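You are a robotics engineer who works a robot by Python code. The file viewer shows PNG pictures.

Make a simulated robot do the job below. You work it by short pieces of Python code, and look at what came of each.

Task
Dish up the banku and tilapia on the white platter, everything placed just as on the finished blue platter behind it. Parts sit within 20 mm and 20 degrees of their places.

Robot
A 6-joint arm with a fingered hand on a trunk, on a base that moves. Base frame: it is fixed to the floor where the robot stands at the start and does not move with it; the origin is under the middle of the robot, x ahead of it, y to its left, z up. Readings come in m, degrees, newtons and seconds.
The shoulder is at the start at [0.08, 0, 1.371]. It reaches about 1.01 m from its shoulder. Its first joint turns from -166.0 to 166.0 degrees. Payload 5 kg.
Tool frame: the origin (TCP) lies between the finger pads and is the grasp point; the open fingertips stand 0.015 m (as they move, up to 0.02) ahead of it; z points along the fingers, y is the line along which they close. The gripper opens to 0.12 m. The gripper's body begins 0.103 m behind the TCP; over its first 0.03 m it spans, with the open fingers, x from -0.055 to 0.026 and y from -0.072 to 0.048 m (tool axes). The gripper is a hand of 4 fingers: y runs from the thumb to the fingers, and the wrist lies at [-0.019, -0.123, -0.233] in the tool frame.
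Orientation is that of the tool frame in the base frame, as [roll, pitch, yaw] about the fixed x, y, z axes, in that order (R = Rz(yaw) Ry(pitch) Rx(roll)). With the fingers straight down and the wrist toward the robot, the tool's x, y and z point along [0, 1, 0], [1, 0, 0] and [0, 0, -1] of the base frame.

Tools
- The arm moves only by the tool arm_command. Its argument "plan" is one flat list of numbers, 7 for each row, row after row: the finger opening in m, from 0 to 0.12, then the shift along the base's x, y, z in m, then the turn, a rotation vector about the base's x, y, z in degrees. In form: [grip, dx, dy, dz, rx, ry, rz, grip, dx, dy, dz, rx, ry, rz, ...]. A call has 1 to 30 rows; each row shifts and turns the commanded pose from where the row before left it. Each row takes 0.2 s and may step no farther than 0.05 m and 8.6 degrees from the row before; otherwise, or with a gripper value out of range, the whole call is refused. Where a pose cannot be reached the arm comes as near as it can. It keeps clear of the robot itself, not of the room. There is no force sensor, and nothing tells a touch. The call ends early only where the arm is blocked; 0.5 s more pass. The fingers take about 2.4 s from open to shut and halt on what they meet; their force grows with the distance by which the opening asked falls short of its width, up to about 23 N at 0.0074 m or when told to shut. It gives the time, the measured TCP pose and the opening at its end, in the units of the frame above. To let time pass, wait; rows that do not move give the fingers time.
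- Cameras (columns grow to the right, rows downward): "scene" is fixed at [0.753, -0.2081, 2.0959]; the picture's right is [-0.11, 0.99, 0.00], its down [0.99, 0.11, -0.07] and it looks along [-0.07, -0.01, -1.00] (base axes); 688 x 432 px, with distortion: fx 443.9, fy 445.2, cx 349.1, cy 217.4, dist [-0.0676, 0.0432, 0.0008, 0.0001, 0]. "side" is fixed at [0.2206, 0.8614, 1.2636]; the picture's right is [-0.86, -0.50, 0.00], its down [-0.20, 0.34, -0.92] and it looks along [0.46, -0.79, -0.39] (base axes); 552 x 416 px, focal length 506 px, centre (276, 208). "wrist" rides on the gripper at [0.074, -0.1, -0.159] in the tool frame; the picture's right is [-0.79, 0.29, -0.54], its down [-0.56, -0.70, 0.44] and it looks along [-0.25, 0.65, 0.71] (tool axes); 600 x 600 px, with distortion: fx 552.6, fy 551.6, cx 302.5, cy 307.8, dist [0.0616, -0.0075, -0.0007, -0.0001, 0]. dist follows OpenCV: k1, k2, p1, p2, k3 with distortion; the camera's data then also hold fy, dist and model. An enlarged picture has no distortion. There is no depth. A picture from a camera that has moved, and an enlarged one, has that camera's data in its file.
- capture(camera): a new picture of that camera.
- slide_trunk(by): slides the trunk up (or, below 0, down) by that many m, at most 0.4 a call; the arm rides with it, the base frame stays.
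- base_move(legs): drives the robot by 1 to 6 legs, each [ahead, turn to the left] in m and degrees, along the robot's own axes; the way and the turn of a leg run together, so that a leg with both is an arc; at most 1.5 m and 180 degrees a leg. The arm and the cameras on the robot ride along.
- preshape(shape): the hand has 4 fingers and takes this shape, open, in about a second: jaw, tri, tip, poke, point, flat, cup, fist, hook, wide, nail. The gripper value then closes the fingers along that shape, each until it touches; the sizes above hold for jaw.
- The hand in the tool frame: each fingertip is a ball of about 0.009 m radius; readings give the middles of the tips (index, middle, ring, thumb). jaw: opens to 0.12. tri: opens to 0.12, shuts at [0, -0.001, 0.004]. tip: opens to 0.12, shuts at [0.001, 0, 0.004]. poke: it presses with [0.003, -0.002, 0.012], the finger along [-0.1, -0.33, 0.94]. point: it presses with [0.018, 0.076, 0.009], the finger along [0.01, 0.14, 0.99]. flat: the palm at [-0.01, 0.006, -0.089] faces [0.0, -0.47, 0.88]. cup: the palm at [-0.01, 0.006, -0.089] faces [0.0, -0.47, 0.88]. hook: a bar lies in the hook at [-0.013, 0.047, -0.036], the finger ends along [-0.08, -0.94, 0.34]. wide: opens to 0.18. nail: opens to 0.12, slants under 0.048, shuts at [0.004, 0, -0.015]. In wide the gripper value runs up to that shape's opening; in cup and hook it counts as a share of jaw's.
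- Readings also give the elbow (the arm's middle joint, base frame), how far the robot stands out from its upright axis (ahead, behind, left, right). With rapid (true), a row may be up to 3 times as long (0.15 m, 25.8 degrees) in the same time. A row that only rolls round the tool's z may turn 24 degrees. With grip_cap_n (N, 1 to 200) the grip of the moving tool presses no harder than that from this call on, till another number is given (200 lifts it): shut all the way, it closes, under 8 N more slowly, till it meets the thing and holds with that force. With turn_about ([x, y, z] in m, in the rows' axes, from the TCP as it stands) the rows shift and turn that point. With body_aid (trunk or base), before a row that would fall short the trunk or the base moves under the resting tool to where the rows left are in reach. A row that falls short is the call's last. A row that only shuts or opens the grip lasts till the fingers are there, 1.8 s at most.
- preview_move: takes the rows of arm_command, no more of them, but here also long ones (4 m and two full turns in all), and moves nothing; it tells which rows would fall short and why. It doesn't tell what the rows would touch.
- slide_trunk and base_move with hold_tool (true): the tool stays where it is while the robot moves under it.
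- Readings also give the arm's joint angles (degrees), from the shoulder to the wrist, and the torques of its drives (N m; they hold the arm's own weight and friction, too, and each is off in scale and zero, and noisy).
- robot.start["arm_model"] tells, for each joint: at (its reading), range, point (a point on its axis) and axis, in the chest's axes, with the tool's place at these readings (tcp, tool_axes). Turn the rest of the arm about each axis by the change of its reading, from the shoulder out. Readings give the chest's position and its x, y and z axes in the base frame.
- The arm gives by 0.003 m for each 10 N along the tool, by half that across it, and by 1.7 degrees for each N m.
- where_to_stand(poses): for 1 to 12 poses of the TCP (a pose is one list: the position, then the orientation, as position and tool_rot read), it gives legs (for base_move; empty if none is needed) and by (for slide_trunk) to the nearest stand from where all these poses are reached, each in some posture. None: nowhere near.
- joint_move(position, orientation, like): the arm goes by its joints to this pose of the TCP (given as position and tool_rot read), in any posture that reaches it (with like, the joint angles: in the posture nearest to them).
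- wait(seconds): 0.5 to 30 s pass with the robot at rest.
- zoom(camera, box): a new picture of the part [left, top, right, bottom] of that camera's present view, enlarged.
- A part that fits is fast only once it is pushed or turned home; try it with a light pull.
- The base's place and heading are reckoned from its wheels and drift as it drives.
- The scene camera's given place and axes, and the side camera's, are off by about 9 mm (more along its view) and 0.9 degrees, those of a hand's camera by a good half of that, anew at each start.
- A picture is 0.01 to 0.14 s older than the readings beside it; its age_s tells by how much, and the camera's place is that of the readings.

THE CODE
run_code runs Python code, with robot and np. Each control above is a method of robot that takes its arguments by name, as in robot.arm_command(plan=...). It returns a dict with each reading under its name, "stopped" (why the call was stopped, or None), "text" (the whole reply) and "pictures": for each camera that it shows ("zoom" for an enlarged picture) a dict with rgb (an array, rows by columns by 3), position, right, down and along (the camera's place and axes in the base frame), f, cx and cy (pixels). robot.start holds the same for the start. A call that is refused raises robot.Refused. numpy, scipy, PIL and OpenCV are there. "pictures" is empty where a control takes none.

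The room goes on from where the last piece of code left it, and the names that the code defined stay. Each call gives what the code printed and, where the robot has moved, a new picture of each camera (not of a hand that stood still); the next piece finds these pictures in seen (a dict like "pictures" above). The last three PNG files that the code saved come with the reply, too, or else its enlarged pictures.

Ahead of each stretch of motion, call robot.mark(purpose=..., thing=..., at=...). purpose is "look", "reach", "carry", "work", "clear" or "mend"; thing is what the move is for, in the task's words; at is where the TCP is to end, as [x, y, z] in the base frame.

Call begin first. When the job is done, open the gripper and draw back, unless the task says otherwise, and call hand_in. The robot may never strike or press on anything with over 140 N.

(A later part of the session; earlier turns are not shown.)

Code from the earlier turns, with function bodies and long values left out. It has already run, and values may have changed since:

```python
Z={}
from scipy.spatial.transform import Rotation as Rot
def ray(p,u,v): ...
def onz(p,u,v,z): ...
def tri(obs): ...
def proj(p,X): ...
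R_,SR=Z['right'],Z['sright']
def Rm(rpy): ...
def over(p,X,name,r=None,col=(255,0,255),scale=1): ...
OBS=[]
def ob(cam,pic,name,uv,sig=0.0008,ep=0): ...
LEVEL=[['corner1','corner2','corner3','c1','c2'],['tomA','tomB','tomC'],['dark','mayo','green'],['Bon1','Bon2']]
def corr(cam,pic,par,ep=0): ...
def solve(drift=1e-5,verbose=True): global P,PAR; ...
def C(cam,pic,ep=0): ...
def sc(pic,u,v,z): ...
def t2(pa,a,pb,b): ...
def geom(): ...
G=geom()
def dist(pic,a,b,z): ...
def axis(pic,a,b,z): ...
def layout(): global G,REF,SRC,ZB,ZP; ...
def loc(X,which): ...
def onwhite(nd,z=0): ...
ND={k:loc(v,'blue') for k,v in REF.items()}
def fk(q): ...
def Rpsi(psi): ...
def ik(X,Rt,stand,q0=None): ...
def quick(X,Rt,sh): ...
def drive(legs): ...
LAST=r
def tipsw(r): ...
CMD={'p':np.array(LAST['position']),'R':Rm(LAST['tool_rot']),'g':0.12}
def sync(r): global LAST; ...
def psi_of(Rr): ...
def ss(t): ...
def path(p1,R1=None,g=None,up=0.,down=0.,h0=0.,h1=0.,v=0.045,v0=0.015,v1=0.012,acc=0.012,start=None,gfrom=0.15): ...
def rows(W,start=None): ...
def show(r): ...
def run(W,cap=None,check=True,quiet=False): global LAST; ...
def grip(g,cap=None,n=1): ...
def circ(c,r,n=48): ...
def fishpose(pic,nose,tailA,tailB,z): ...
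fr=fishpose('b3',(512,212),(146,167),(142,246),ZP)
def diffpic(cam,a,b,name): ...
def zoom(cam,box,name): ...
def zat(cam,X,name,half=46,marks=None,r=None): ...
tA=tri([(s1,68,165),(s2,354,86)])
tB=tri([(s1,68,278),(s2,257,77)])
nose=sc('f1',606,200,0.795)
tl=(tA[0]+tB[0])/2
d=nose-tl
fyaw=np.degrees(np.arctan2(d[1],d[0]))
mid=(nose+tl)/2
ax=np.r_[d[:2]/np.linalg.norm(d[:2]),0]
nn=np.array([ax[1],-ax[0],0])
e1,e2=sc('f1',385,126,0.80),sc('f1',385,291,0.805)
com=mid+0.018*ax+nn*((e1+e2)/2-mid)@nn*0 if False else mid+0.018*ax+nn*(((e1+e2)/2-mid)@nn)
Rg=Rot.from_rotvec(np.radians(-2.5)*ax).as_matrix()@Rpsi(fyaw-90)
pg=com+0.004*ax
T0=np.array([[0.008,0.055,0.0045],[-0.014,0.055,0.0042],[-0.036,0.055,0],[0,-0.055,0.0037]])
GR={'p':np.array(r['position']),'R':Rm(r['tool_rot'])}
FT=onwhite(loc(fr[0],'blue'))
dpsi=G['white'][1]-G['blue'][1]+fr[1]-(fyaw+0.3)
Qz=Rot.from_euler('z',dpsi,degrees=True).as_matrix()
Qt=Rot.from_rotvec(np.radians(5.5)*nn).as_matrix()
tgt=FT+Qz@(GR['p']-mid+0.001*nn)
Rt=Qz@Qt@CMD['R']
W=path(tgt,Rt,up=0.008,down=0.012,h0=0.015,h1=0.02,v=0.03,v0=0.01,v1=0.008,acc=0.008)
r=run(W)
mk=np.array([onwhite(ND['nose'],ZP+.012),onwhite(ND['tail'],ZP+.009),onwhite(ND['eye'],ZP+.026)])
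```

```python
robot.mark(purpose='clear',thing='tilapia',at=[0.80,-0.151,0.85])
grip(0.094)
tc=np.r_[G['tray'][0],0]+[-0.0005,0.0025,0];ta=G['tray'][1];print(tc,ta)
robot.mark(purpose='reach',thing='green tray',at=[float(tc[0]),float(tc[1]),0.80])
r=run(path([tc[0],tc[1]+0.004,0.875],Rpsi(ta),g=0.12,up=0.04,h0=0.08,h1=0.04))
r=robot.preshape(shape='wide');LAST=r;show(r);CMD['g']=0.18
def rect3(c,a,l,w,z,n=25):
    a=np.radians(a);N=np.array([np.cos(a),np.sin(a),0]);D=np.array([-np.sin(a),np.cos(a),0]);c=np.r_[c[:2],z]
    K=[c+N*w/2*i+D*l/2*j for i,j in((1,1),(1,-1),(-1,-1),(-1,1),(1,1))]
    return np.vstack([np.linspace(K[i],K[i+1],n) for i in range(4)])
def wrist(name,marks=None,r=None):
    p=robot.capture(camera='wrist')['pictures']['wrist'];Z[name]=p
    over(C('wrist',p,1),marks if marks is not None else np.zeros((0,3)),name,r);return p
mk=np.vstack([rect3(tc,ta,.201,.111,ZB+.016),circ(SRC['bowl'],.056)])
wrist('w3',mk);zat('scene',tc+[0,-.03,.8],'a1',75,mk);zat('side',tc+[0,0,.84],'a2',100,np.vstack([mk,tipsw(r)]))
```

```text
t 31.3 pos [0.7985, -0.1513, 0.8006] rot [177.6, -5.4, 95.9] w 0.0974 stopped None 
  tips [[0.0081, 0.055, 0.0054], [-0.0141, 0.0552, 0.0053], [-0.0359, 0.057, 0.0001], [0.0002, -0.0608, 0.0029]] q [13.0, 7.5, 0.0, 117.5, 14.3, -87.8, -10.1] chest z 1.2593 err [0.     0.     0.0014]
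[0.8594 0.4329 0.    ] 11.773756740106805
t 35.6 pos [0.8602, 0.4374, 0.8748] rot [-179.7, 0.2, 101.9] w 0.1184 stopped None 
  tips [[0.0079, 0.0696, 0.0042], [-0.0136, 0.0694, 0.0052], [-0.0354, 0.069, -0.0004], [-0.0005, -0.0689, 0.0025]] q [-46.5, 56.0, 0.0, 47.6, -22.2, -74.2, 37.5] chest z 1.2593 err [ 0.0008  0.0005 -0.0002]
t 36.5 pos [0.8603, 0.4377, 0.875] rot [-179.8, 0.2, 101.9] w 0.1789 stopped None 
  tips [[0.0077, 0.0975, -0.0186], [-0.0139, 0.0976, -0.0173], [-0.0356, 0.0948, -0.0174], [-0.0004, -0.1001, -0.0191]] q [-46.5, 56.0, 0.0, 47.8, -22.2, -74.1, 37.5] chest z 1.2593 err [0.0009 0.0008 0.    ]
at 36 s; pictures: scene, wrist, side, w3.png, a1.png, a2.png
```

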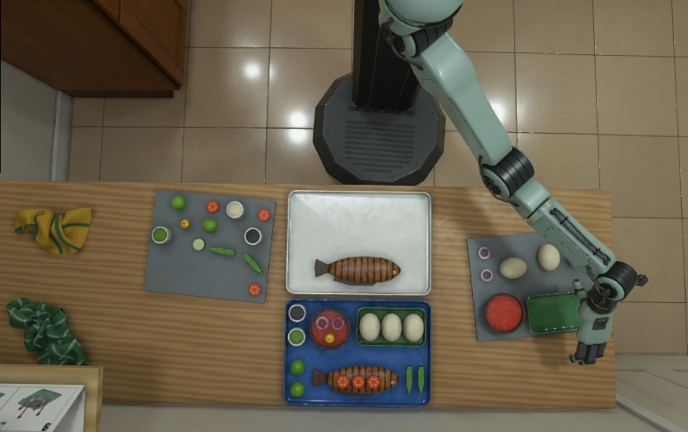

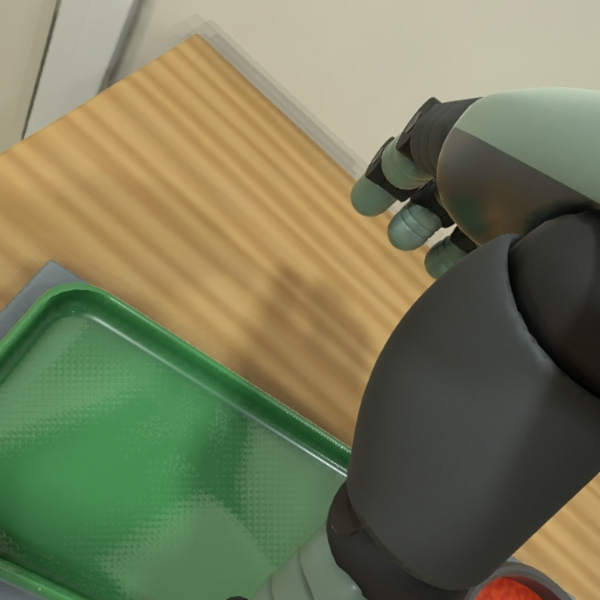

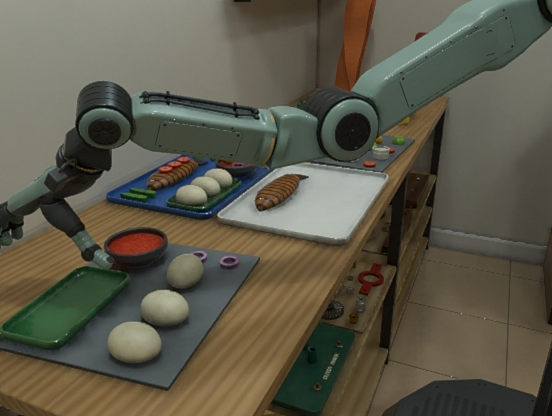

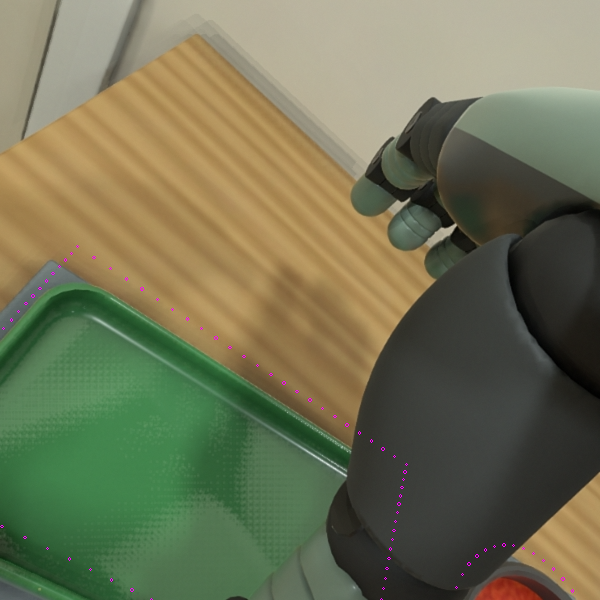

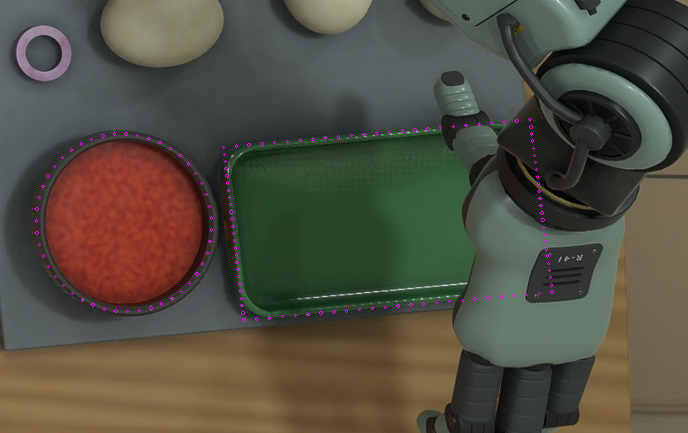

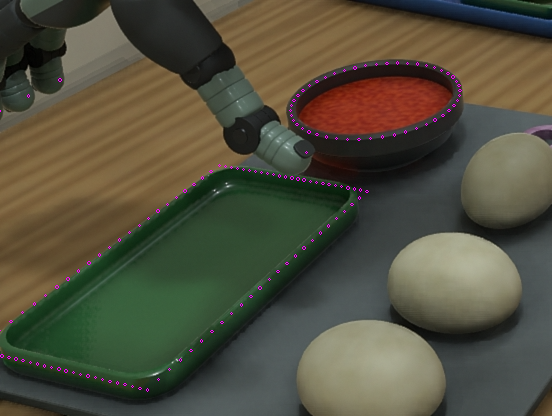

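```python
tips3=tipsw(LAST)
p=zat('side',tips3[3],'h9',46,tips3,0.009)
p=zat('scene',tips3.mean(0)+[0.02,0.02,0],'h10',75,tips3,0.009)
p=zoom('scene',[570,370,660,430],'tcorner')
```

```text
at 36 s; pictures: h9.png, h10.png, tcorner.png
```

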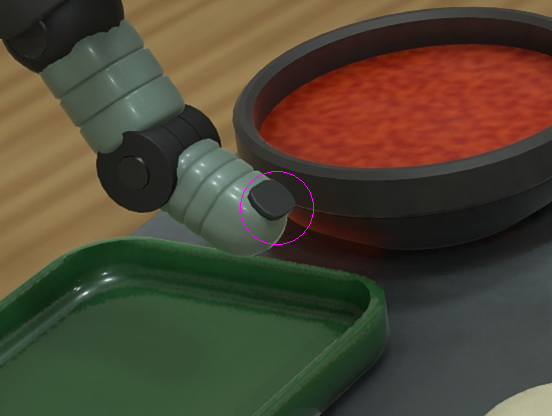

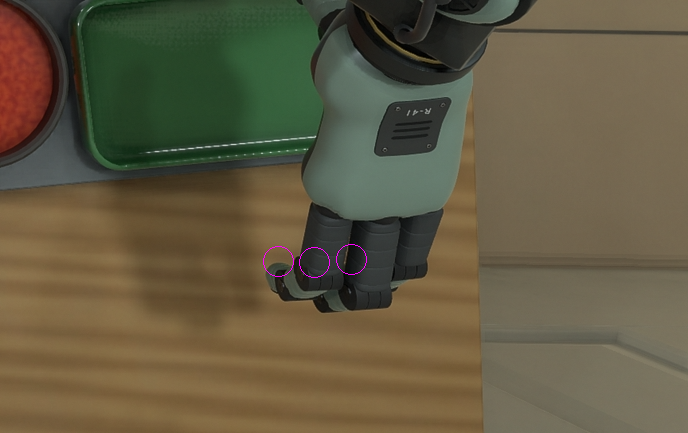

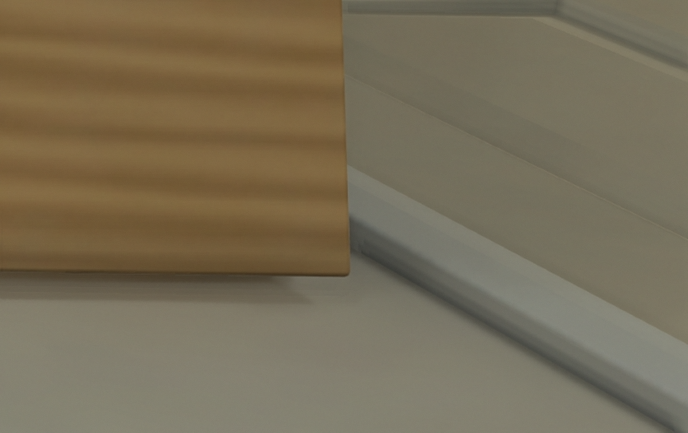

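```python
ob('side',Z['h9'],tips3[3],(250,220),0.0015,1)
ob('scene',Z['h10'],tips3[0],(281,277),0.002,1)
ob('scene',R_,'c3',(554,364));ob('wrist',Z['w3'],'c3',(52,260),0.0007,1);LEVEL[0].append('c3')
ob('scene',Z['tcorner'],'tcorner',(349,274));ob('wrist',Z['w3'],'tcorner',(198,34),0.001,1)
ob('scene',R_,'c4',(149,401))
LEVEL[0].append('c4')
solve(drift=0.005);layout()
for k,v in G.items(): print(k,v)
tc=np.r_[G['tray'][0],0]+[-0.0005,0.0025,0];ta=G['tray'][1]
mk=np.vstack([rect3(tc,ta,.201,.111,ZB+.016),circ(SRC['bowl'],.056)])
over(C('wrist','w3',1),np.vstack([mk,tips3]),'w3');zat('side',tc+[0,0,.84],'a2',100,np.vstack([mk,tips3]))
```

```text
par [ 0.0037  0.001   0.0068  0.0072 -0.0008 -0.0179] [ 0.0036 -0.0032  0.0086 -0.0103 -0.0005  0.0107] [ 0.0044  0.0062  0.0073  0.0016 -0.0015 -0.0033] [-0.0023 -0.0014  0.0016] cost 90.2274215522577
Bdark [ 0.944  -0.3294  0.817 ] [0.001  0.0013 0.0014]
Bon1 [ 0.9619 -0.2549  0.8237] [0.001  0.0013 0.0013]
Bon2 [ 0.9566 -0.2111  0.8236] [0.001  0.0013 0.0013]
Bt1 [ 1.115  -0.1765  0.8249] [0.0012 0.0013 0.0016]
Bt2 [ 1.1101 -0.1338  0.8248] [0.0012 0.0013 0.0016]
Bt3 [ 1.1053 -0.0908  0.8253] [0.0012 0.0013 0.0016]
bowl [0.8714 0.2546 0.8255] [0.0013 0.0013 0.0015]
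c1 [0.6742 0.1346 0.7879] [0.0011 0.0013 0.0011]
c2 [0.5972 0.4851 0.7879] [0.0014 0.0014 0.0011]
c3 [0.8892 0.5491 0.7878] [0.0011 0.0012 0.0011]
c4 [0.9661 0.1981 0.7878] [0.0013 0.0014 0.0011]
corner1 [ 0.632  -0.4385  0.7878] [0.001  0.0012 0.001 ]
corner2 [ 0.9312 -0.4297  0.7878] [0.001  0.0012 0.0011]
corner3 [ 0.6425 -0.7965  0.7877] [0.0009 0.0013 0.001 ]
corner4 [ 0.9415 -0.7899  0.788 ] [0.001  0.0014 0.0011]
cuc [ 0.7882 -0.6432  0.7962] [0.0009 0.0011 0.0011]
dark [ 0.7444 -0.4832  0.8201] [0.0009 0.0012 0.001 ]
eye [ 0.8827 -0.5413  0.8132] [0.0009 0.0011 0.0011]
green [ 0.7746 -0.7529  0.8196] [0.0009 0.0012 0.001 ]
mayo [ 0.6753 -0.546   0.8199] [0.0009 0.0012 0.001 ]
ok1tip [ 0.7962 -0.6099  0.8029] [0.0009 0.0011 0.0011]
on1 [0.7081 0.1875 0.7976] [0.0012 0.0013 0.0014]
stem [ 0.7337 -0.689   0.8201] [0.0009 0.0011 0.0011]
tcorner [1.1099 0.6275 0.7807] [0.0019 0.0016 0.002 ]
tomA [ 0.6787 -0.4648  0.7969] [0.0009 0.0012 0.001 ]
tomB [ 0.8963 -0.4617  0.7966] [0.0009 0.0012 0.001 ]
tomC [ 0.672  -0.619   0.7968] [0.0009 0.0011 0.001 ]
res side tomC [-0.0026 -0.0003]
res scene corner1 [-0.0006 -0.0014]
res wrist corner1 [ 0.0004 -0.0012]
res wrist [ 0.4677 -0.6087  1.0439] [-0.001   0.0029]
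res wrist tomC [-0.0016  0.0009]
res wrist tomC [ 0.0013 -0.0001]
res side [0.7625 0.4167 0.8945] [-0.0008 -0.0025]
res scene [0.9542 0.4654 0.8932] [ 0.0417 -0.0009]
white (array([ 0.7226, -0.1782]), np.float64(6.348269568054499), np.float64(0.3008205907365491), np.float64(0.4207977937128019))
blue (array([ 1.0361, -0.1438]), np.float64(6.36657636767065), np.float64(0.3002825870329724), np.float64(0.4209142729765483))
tray (array([0.8507, 0.4287]), np.float64(12.242815057703062), np.float64(0.11021679428591546), np.float64(0.20512580861475005))
Btray (array([ 0.9514, -0.057 ]), np.float64(6.438692037270607), np.float64(0.11086898290372693), np.float64(0.1999262600074114))
at 36 s; pictures: w3.png, a2.png
```

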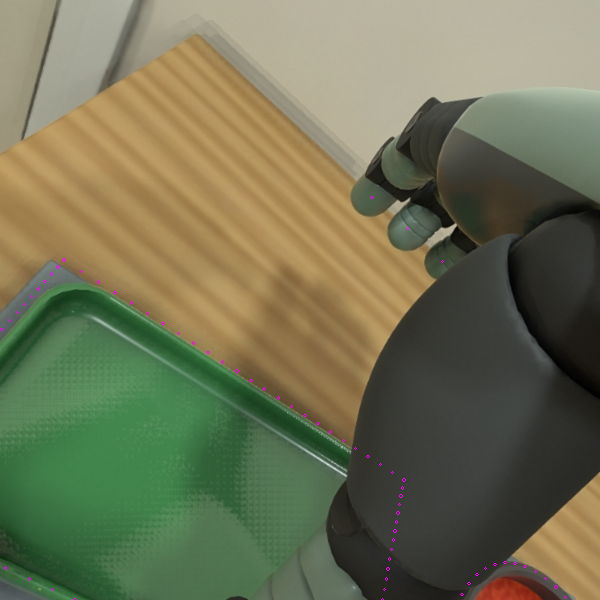

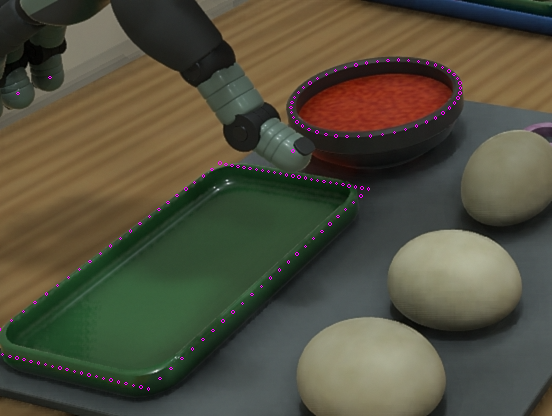

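```python
OBS[:]=[o for o in OBS if o[1] is not Z['h10']];ob('scene',Z['h10'],tips3[2],(281,277),0.002,1)
solve(drift=0.005,verbose=False);layout();print(ZB,G['tray'])
tc=np.r_[G['tray'][0],0]+[-0.0005,0.002,0];ta=G['tray'][1]
pg=tc+Rpsi(ta)@[0.004,0,0];pg[2]=ZB+0.0155
robot.mark(purpose='reach',thing='green tray',at=[float(x) for x in pg])
r=run(path(pg+[0,0,0.018],Rpsi(ta),g=0.13,v=0.015,gfrom=0))
print(tipsw(r))
mk=rect3(tc,ta,.20,.11,ZB+.016);wrist('w4',mk);zat('side',tc+[0,0,.82],'a2',100,tipsw(r),0.009)
```

```text
0.7871224357462911 (array([0.8516, 0.4272]), np.float64(12.213573642724189), np.float64(0.11018872987496875), np.float64(0.20508319993759094))
t 38.0 pos [0.8512, 0.433, 0.8204] rot [-179.8, 0.2, 101.9] w 0.1358 stopped None 
  tips [[0.0087, 0.0731, 0.0011], [-0.0132, 0.0731, 0.0026], [-0.035, 0.0735, -0.003], [0.0003, -0.0792, -0.0038]] q [-46.8, 53.0, 0.0, 44.7, -23.1, -68.8, 40.2] chest z 1.2593 err [ 0.0009 -0.0002 -0.0002]
[[0.9209 0.4566 0.819 ]
 [0.9254 0.4351 0.8176]
 [0.9303 0.4139 0.8233]
 [0.7737 0.417  0.8245]]
at 38 s; pictures: scene, wrist, side, w4.png, a2.png
```

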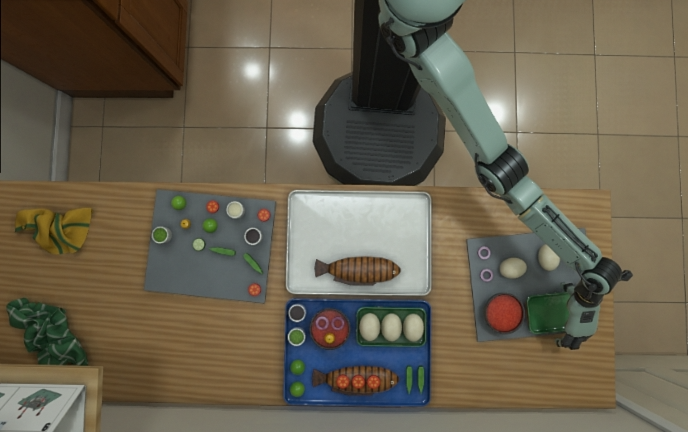

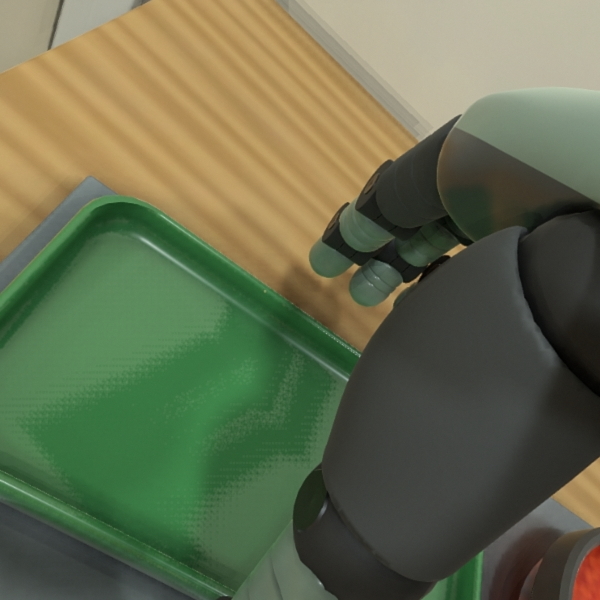

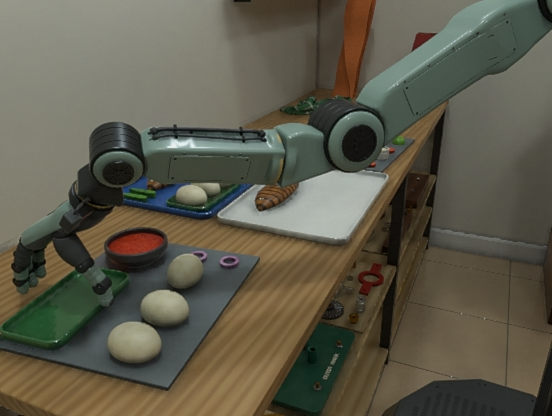

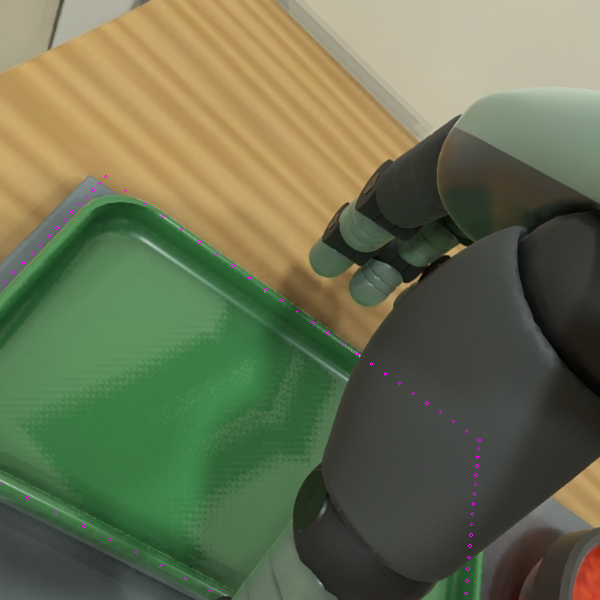

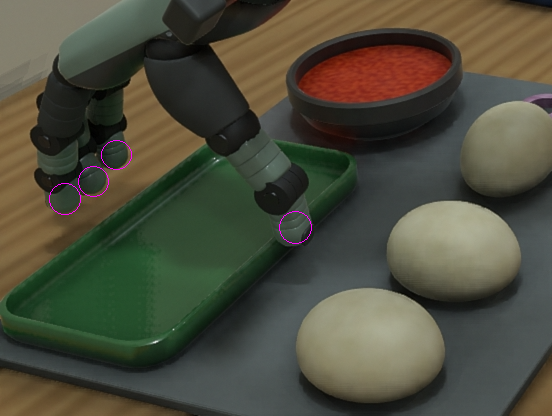

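```python
pg[2]=0.8012
r=run(path(pg-[0.0007,0,0],v=0.012))
r=grip(0.0,cap=12)
GR={'p':np.array(r['position']),'R':Rm(r['tool_rot'])};print(tipsw(r))
wrist('w4',mk);zat('side',tc+[0,0,.82],'a2',100,np.vstack([mk,tipsw(r)]))
```

```text
t 38.9 pos [0.8504, 0.4335, 0.8015] rot [-179.8, 0.2, 101.9] w 0.1287 stopped None 
  tips [[0.0081, 0.0733, 0.002], [-0.0132, 0.0731, 0.0026], [-0.0349, 0.0745, -0.0018], [-0.0002, -0.0756, 0.0003]] q [-46.9, 53.0, 0.0, 41.6, -23.6, -65.9, 41.7] chest z 1.2593 err [0.0008 0.0003 0.0003]
t 40.4 pos [0.8492, 0.4323, 0.8017] rot [-179.9, 0.1, 102.2] w 0.1114 stopped None 
  tips [[0.0088, 0.0602, 0.0049], [-0.0137, 0.0618, 0.0046], [-0.0355, 0.0603, 0.0006], [0.0006, -0.0669, 0.0038]] q [-46.8, 52.6, 0.0, 42.3, -23.6, -66.0, 41.3] chest z 1.2593 err [-0.0004 -0.0009  0.0005]
[[0.9062 0.4536 0.7967]
 [0.9125 0.432  0.797 ]
 [0.9156 0.4103 0.8011]
 [0.7837 0.4187 0.798 ]]
at 40 s; pictures: scene, wrist, side, w4.png, a2.png
```

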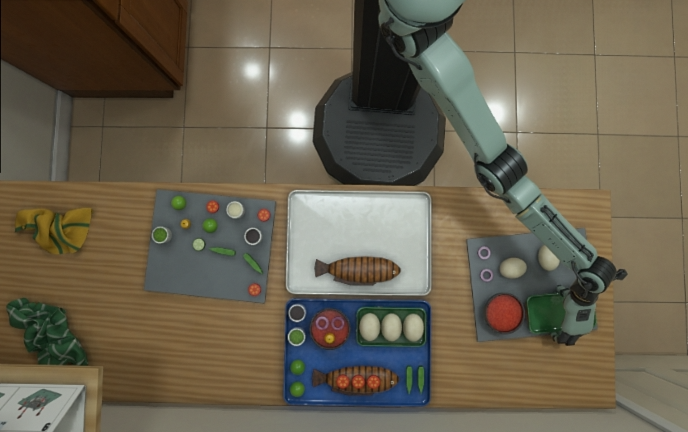

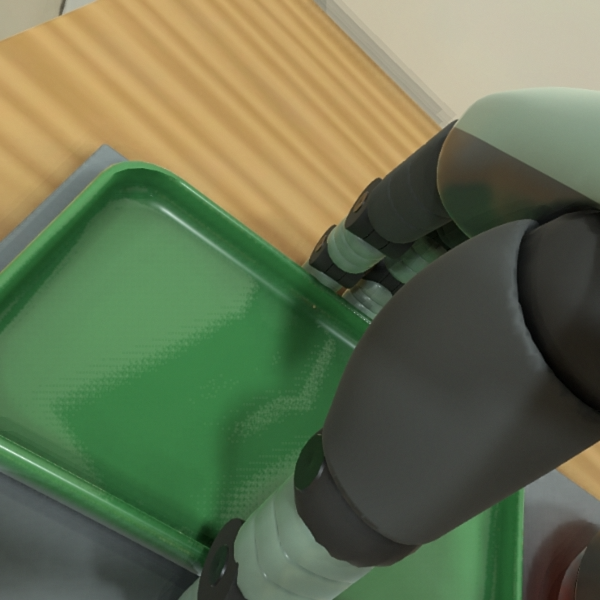

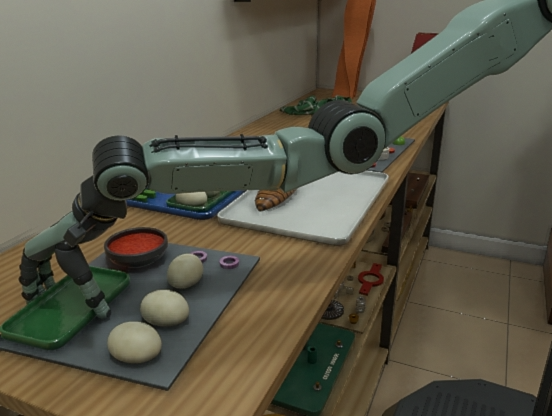

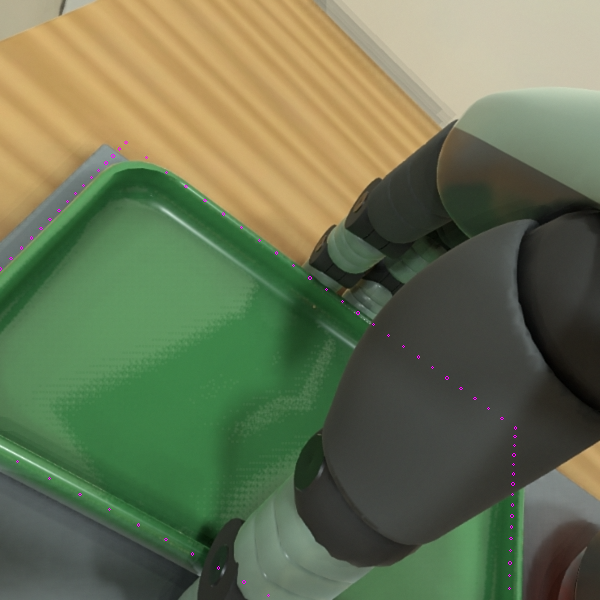

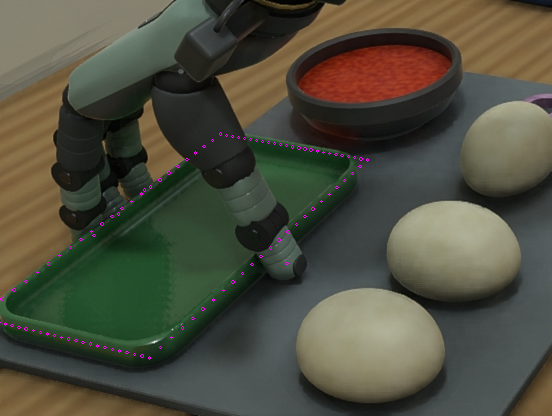

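```python
WA=G['white'][1]
ND={k:loc(v,'blue') for k,v in REF.items()}
TT=onwhite(ND['tray']+[0.008,0],ZP)
tgt=TT-Rpsi(WA)@[-0.005,-0.003,0];tgt[2]=GR['p'][2]-0.002;print(tgt)
robot.mark(purpose='carry',thing='green tray',at=[float(x) for x in tgt])
r=run(path(tgt+[0,0,0.025],Rpsi(WA),up=0.045,h0=0.07,h1=0.08,v=0.04,v0=0.01,acc=0.008))
mk=rect3(TT,WA,.20,.11,ZP+.016+.025);pl=rect3(G['white'][0],WA,.42,.30,ZB+.01,60)
wrist('w4',np.vstack([mk,pl]));zat('scene',TT,'a1',70,np.vstack([mk,pl]));zat('side',TT+[0,0,.03],'a2',70,mk)
```

```text
[ 0.649  -0.0864  0.7997]
t 45.1 pos [0.6498, -0.0871, 0.8232] rot [179.9, 0.2, 96.5] w 0.1105 stopped None 
  tips [[0.0081, 0.0601, 0.0063], [-0.0144, 0.0604, 0.0055], [-0.0361, 0.0597, 0.0007], [0.0006, -0.0669, 0.0038]] q [-1.2, -9.9, 0.0, 142.9, 1.5, -96.0, -2.2] chest z 1.2605 err [ 0.0008 -0.0007 -0.0015]
at 45 s; pictures: scene, wrist, side, w4.png, a1.png, a2.png
```

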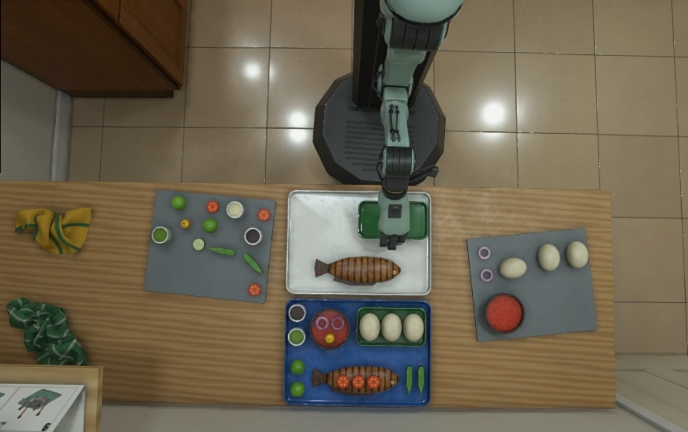

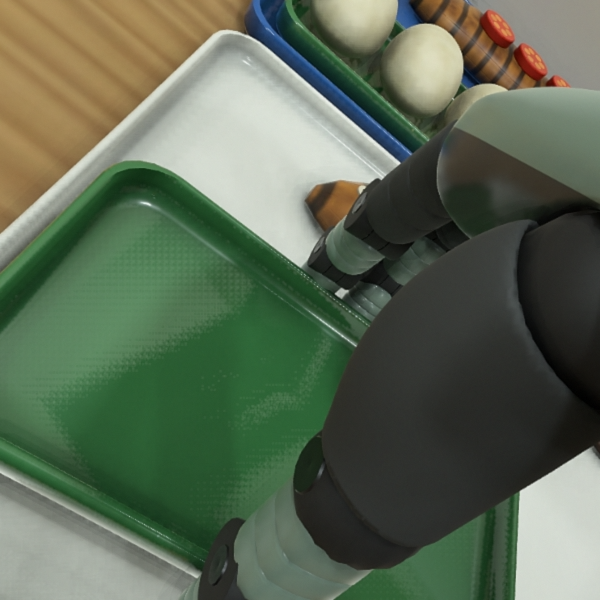

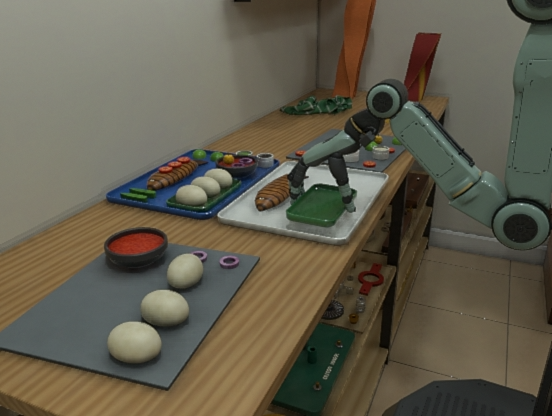

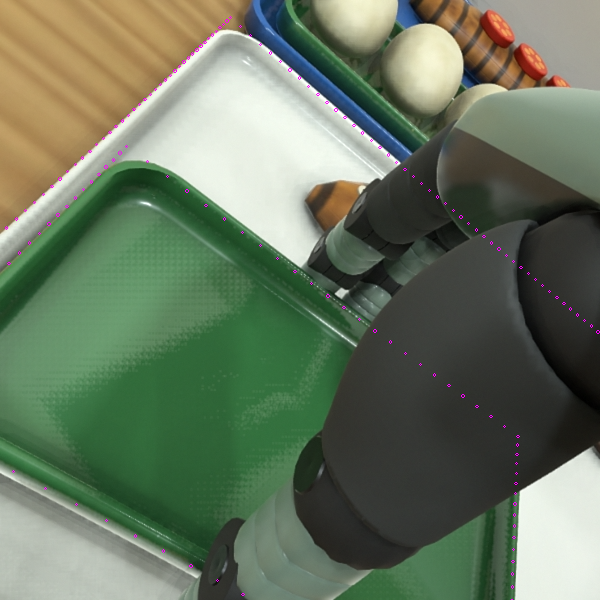

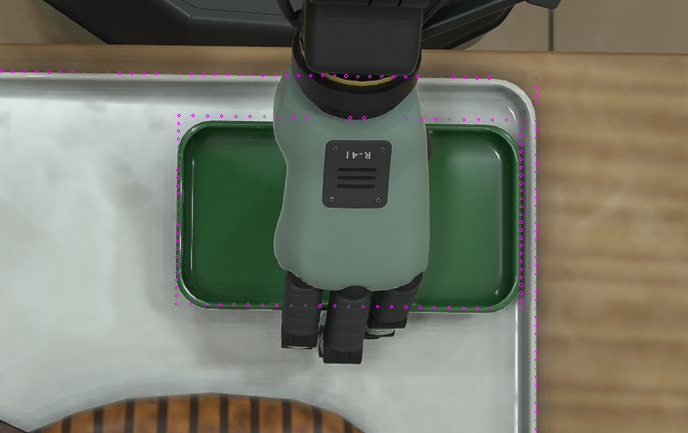

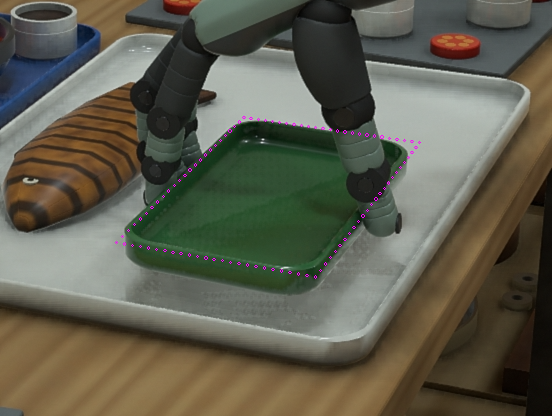

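```python
r=run(path(tgt+[-0.002,0,0.0012],v=0.012,v1=0.006))
robot.mark(purpose='clear',thing='green tray',at=[float(tgt[0]),float(tgt[1]),0.87])
r=grip(0.117)
wrist('w4')
r=robot.slide_trunk(by=0.07);CMD['p']=CMD['p']+[0,0,0.07];LAST=r;show(r)
mk=rect3(onwhite(ND['tray']),WA,.20,.11,ZP+.016)
zat('scene',TT,'a1',70,np.vstack([mk,pl]));zat('side',TT+[0,0,.03],'a2',70,mk)
```

```text
t 46.2 pos [0.6481, -0.0871, 0.7998] rot [-180.0, 0.3, 96.5] w 0.1105 stopped None 
  tips [[0.0081, 0.0601, 0.0063], [-0.0144, 0.0604, 0.0055], [-0.0365, 0.0598, -0.0001], [0.0006, -0.0669, 0.0038]] q [-1.2, -12.3, 0.0, 140.3, 1.4, -91.1, -2.3] chest z 1.2606 err [ 0.0011 -0.0007 -0.0011]
t 47.3 pos [0.6482, -0.0871, 0.7997] rot [179.8, 0.3, 96.5] w 0.113 stopped None 
  tips [[0.0086, 0.0632, 0.0043], [-0.0143, 0.0636, 0.0047], [-0.0362, 0.0617, -0.0004], [-0.0004, -0.0702, 0.002]] q [-1.2, -12.4, 0.0, 140.3, 1.4, -90.9, -2.4] chest z 1.2605 err [ 0.0012 -0.0007 -0.0012]
t 48.7 pos [0.6472, -0.0864, 0.8701] rot [179.9, 0.3, 96.5] w 0.1189 stopped None 
  tips [[0.008, 0.0617, 0.006], [-0.0139, 0.0682, 0.0045], [-0.036, 0.0682, 0.0011], [0.0011, -0.0677, 0.0027]] q [-1.2, -12.5, 0.0, 140.2, 1.4, -90.7, -2.4] chest z 1.3312 err [ 0.0002 -0.     -0.0008]
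at 49 s; pictures: scene, wrist, side, w4.png, a1.png, a2.png
```

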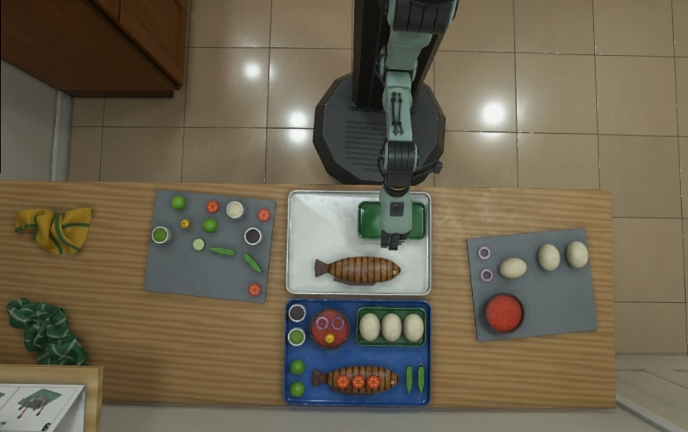

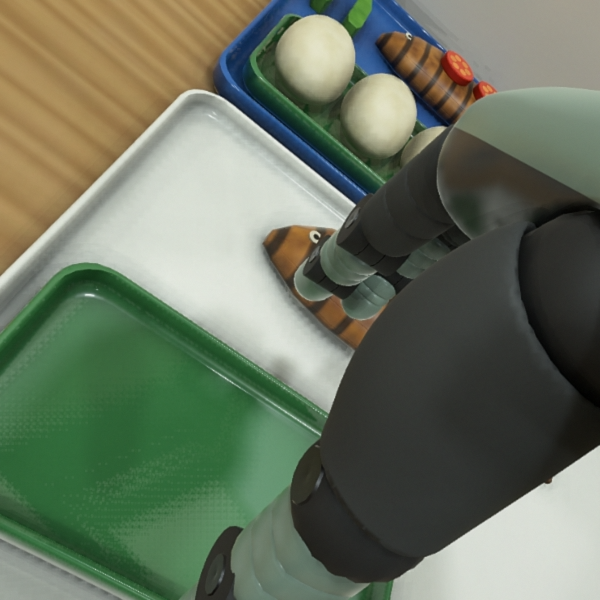

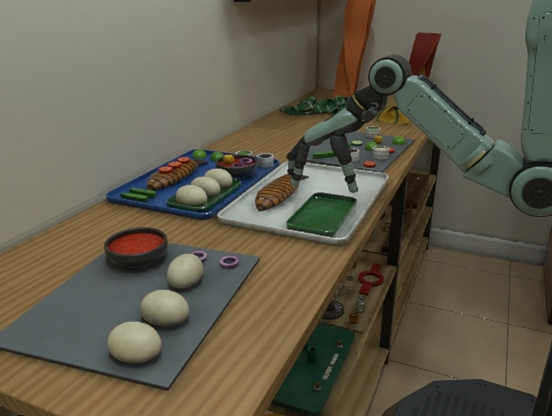

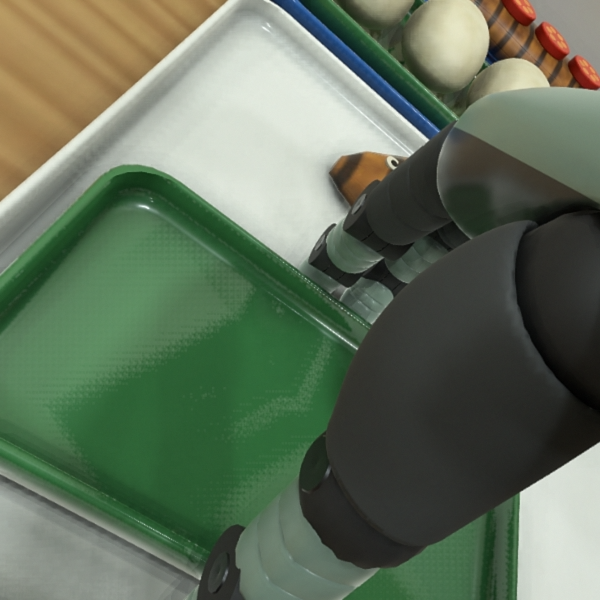

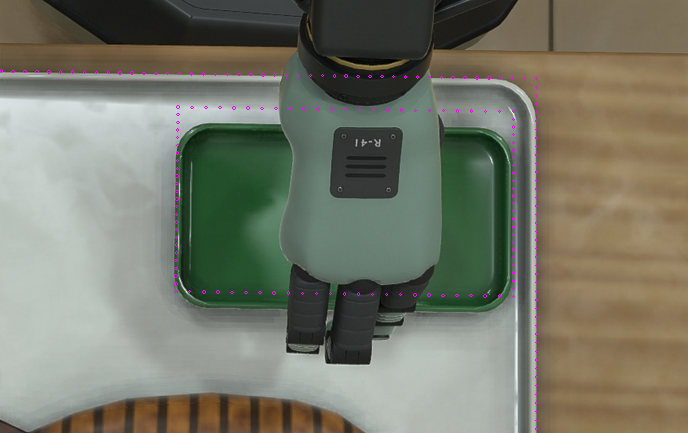

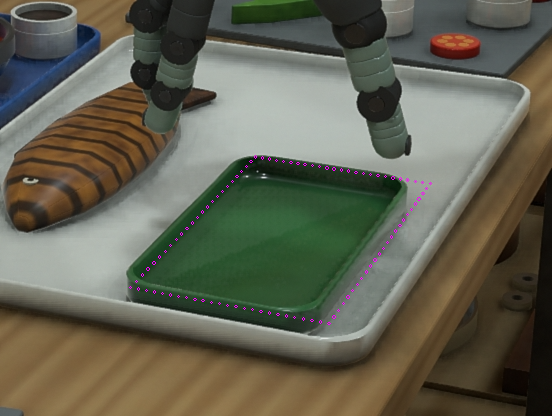

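```python
bc=sc('right',238,306,ZB+.037);print(bc,SRC['bowl'])
Rg=Rpsi(18);pg=bc-Rg@[-0.003,-0.003,0];pg[2]=ZB+0.030
robot.mark(purpose='reach',thing='bowl of pepper sauce',at=[float(x) for x in pg])
r=run(path(pg+[0,0,0.04],Rg,g=0.135,h0=0.02,h1=0.07))
mk=circ(np.r_[bc[:2],ZB+.036],.058)
wrist('w4',np.vstack([mk,circ(SRC['on2'],.018)]));zat('scene',bc,'a1',70,mk);zat('side',bc+[0,0,.02],'a2',70,np.vstack([mk,tipsw(r)]))
```

```text
[0.8715 0.2528 0.8241] [0.8723 0.2532 0.8246]
t 52.1 pos [0.8748, 0.2563, 0.855] rot [-179.9, 0.3, 107.8] w 0.1307 stopped None 
  tips [[0.0079, 0.0745, 0.0021], [-0.0139, 0.076, 0.0007], [-0.0363, 0.0769, -0.0039], [0.0004, -0.0769, -0.0024]] q [-32.6, 32.5, 0.0, 77.7, -11.0, -74.9, 16.7] chest z 1.3312 err [ 0.0014 -0.0003 -0.0021]
at 52 s; pictures: scene, wrist, side, w4.png, a1.png, a2.png
```

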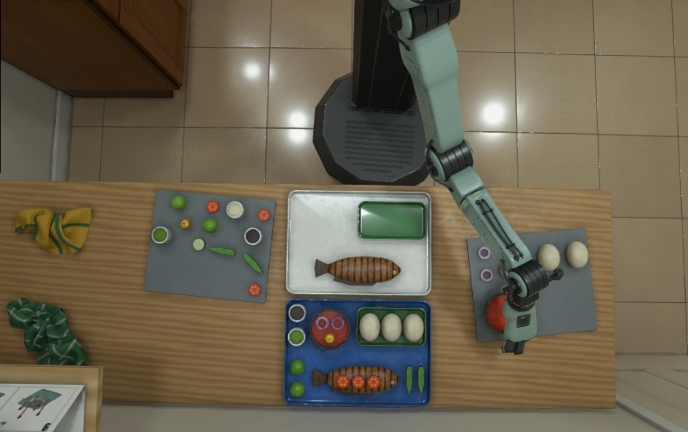

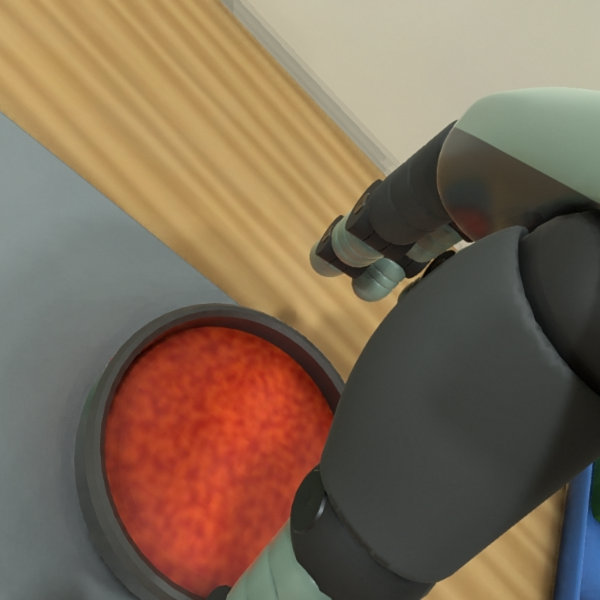

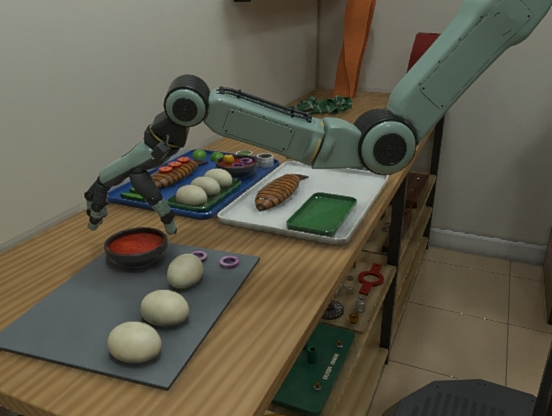

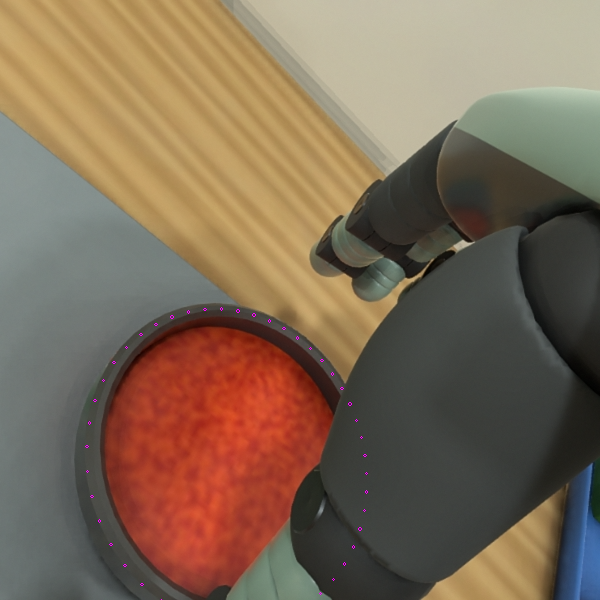

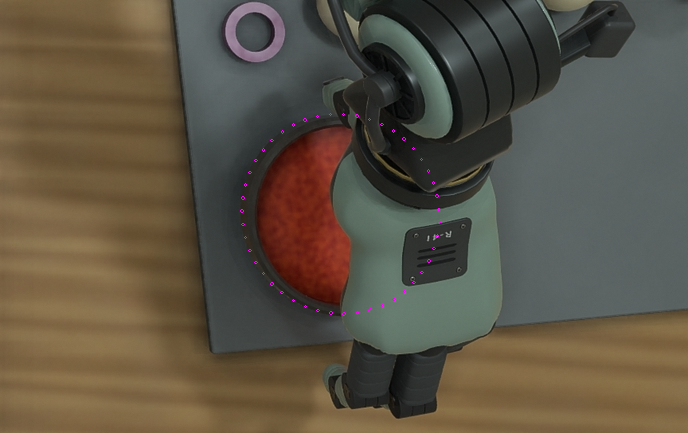

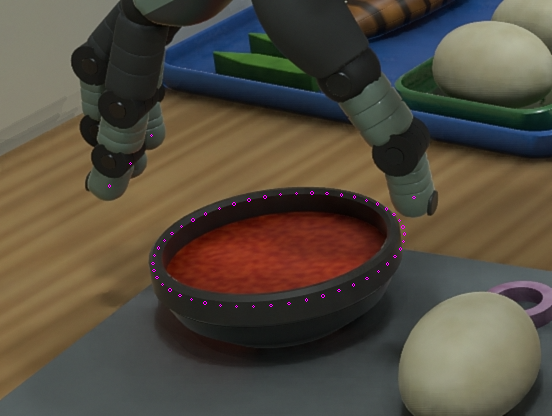

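```python
def goto_meas(p,R=None,**k):
    """aim so that the measured pose ends at p (carries over the present offset)"""
    off=np.array(LAST['position'])-CMD['p']
    return path(np.array(p)-np.clip(off,-.003,.003)*0.7,R,**k)
pg=bc-Rg@[-0.003,-0.001,0];pg[2]=0.8185
r=run(goto_meas(pg,Rg,v=0.015))
r=grip(0.0,cap=15)
GR={'p':np.array(r['position']),'R':Rm(r['tool_rot'])};print(tipsw(r))
wrist('w4',mk);zat('side',bc+[0,0,.02],'a2',70,np.vstack([mk,tipsw(r)]))
```

```text
t 53.2 pos [0.8722, 0.2554, 0.8189] rot [-179.9, 0.3, 107.8] w 0.1307 stopped None 
  tips [[0.0079, 0.0745, 0.0021], [-0.0139, 0.076, 0.0007], [-0.0363, 0.0769, -0.0039], [0.0004, -0.0769, -0.0024]] q [-32.7, 31.0, 0.0, 73.9, -11.3, -69.8, 17.9] chest z 1.3312 err [ 0.0016 -0.0007 -0.0011]
t 54.3 pos [0.8721, 0.2554, 0.8186] rot [-179.9, 0.3, 107.8] w 0.1212 stopped None 
  tips [[0.0077, 0.0658, 0.0055], [-0.0145, 0.062, 0.0038], [-0.0357, 0.0635, 0.0], [0.0003, -0.0754, -0.0014]] q [-32.7, 31.0, 0.0, 73.9, -11.4, -69.7, 18.0] chest z 1.3312 err [ 0.0015 -0.0007 -0.0014]
[[0.9324 0.2828 0.8129]
 [0.9356 0.2605 0.8148]
 [0.9435 0.2408 0.8187]
 [0.8002 0.2326 0.8201]]
at 55 s; pictures: scene, wrist, side, w4.png, a2.png
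```

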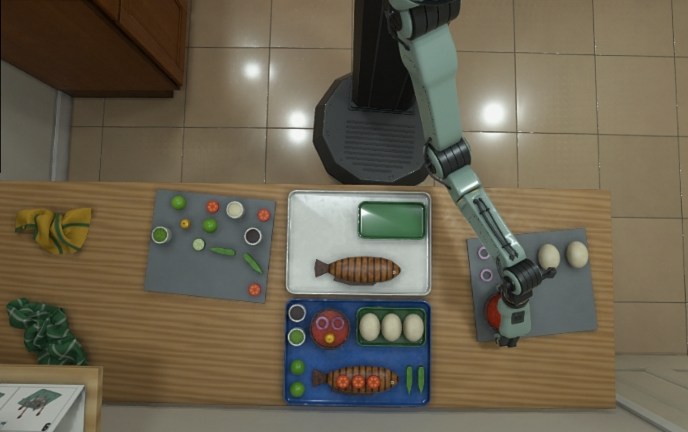

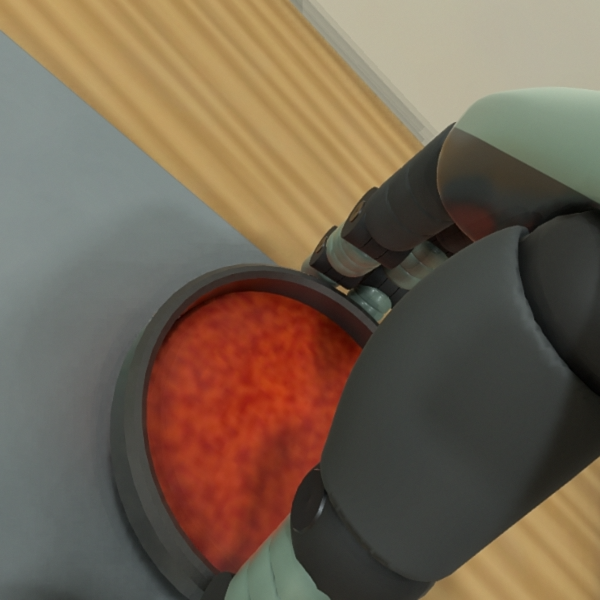

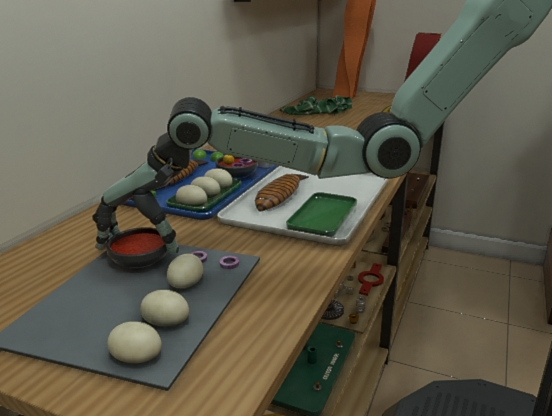

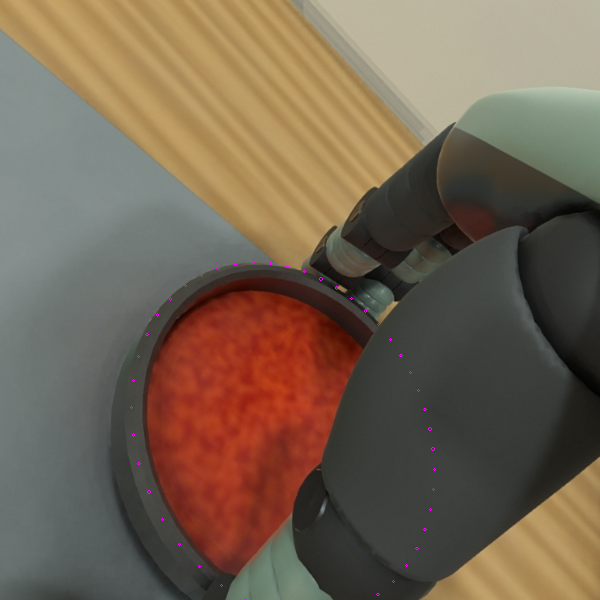

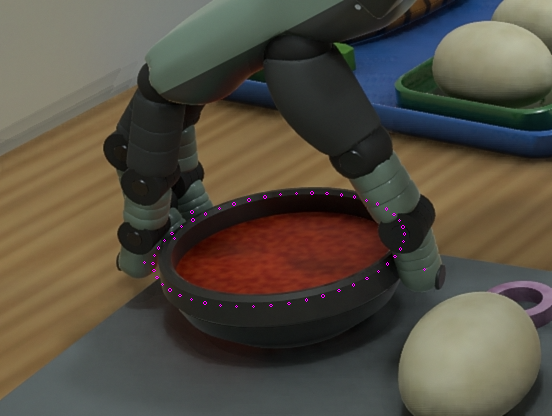

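```python
def tipsnow(): print(robot.preview_move(plan=[CMD['g'],0,0,0,0,0,0])['text'])
tipsnow()
zat('side',tipsw(LAST)[3],'a2',30);zat('side',tipsw(LAST)[0],'a3',30)
```

```text
every row is in reach
fingertips at the last pose, as now bent (base frame): [[0.93, 0.282, 0.814], [0.931, 0.26, 0.814], [0.937, 0.239, 0.819], [0.801, 0.233, 0.819]]
at 55 s; pictures: scene, wrist, side, a2.png, a3.png
```

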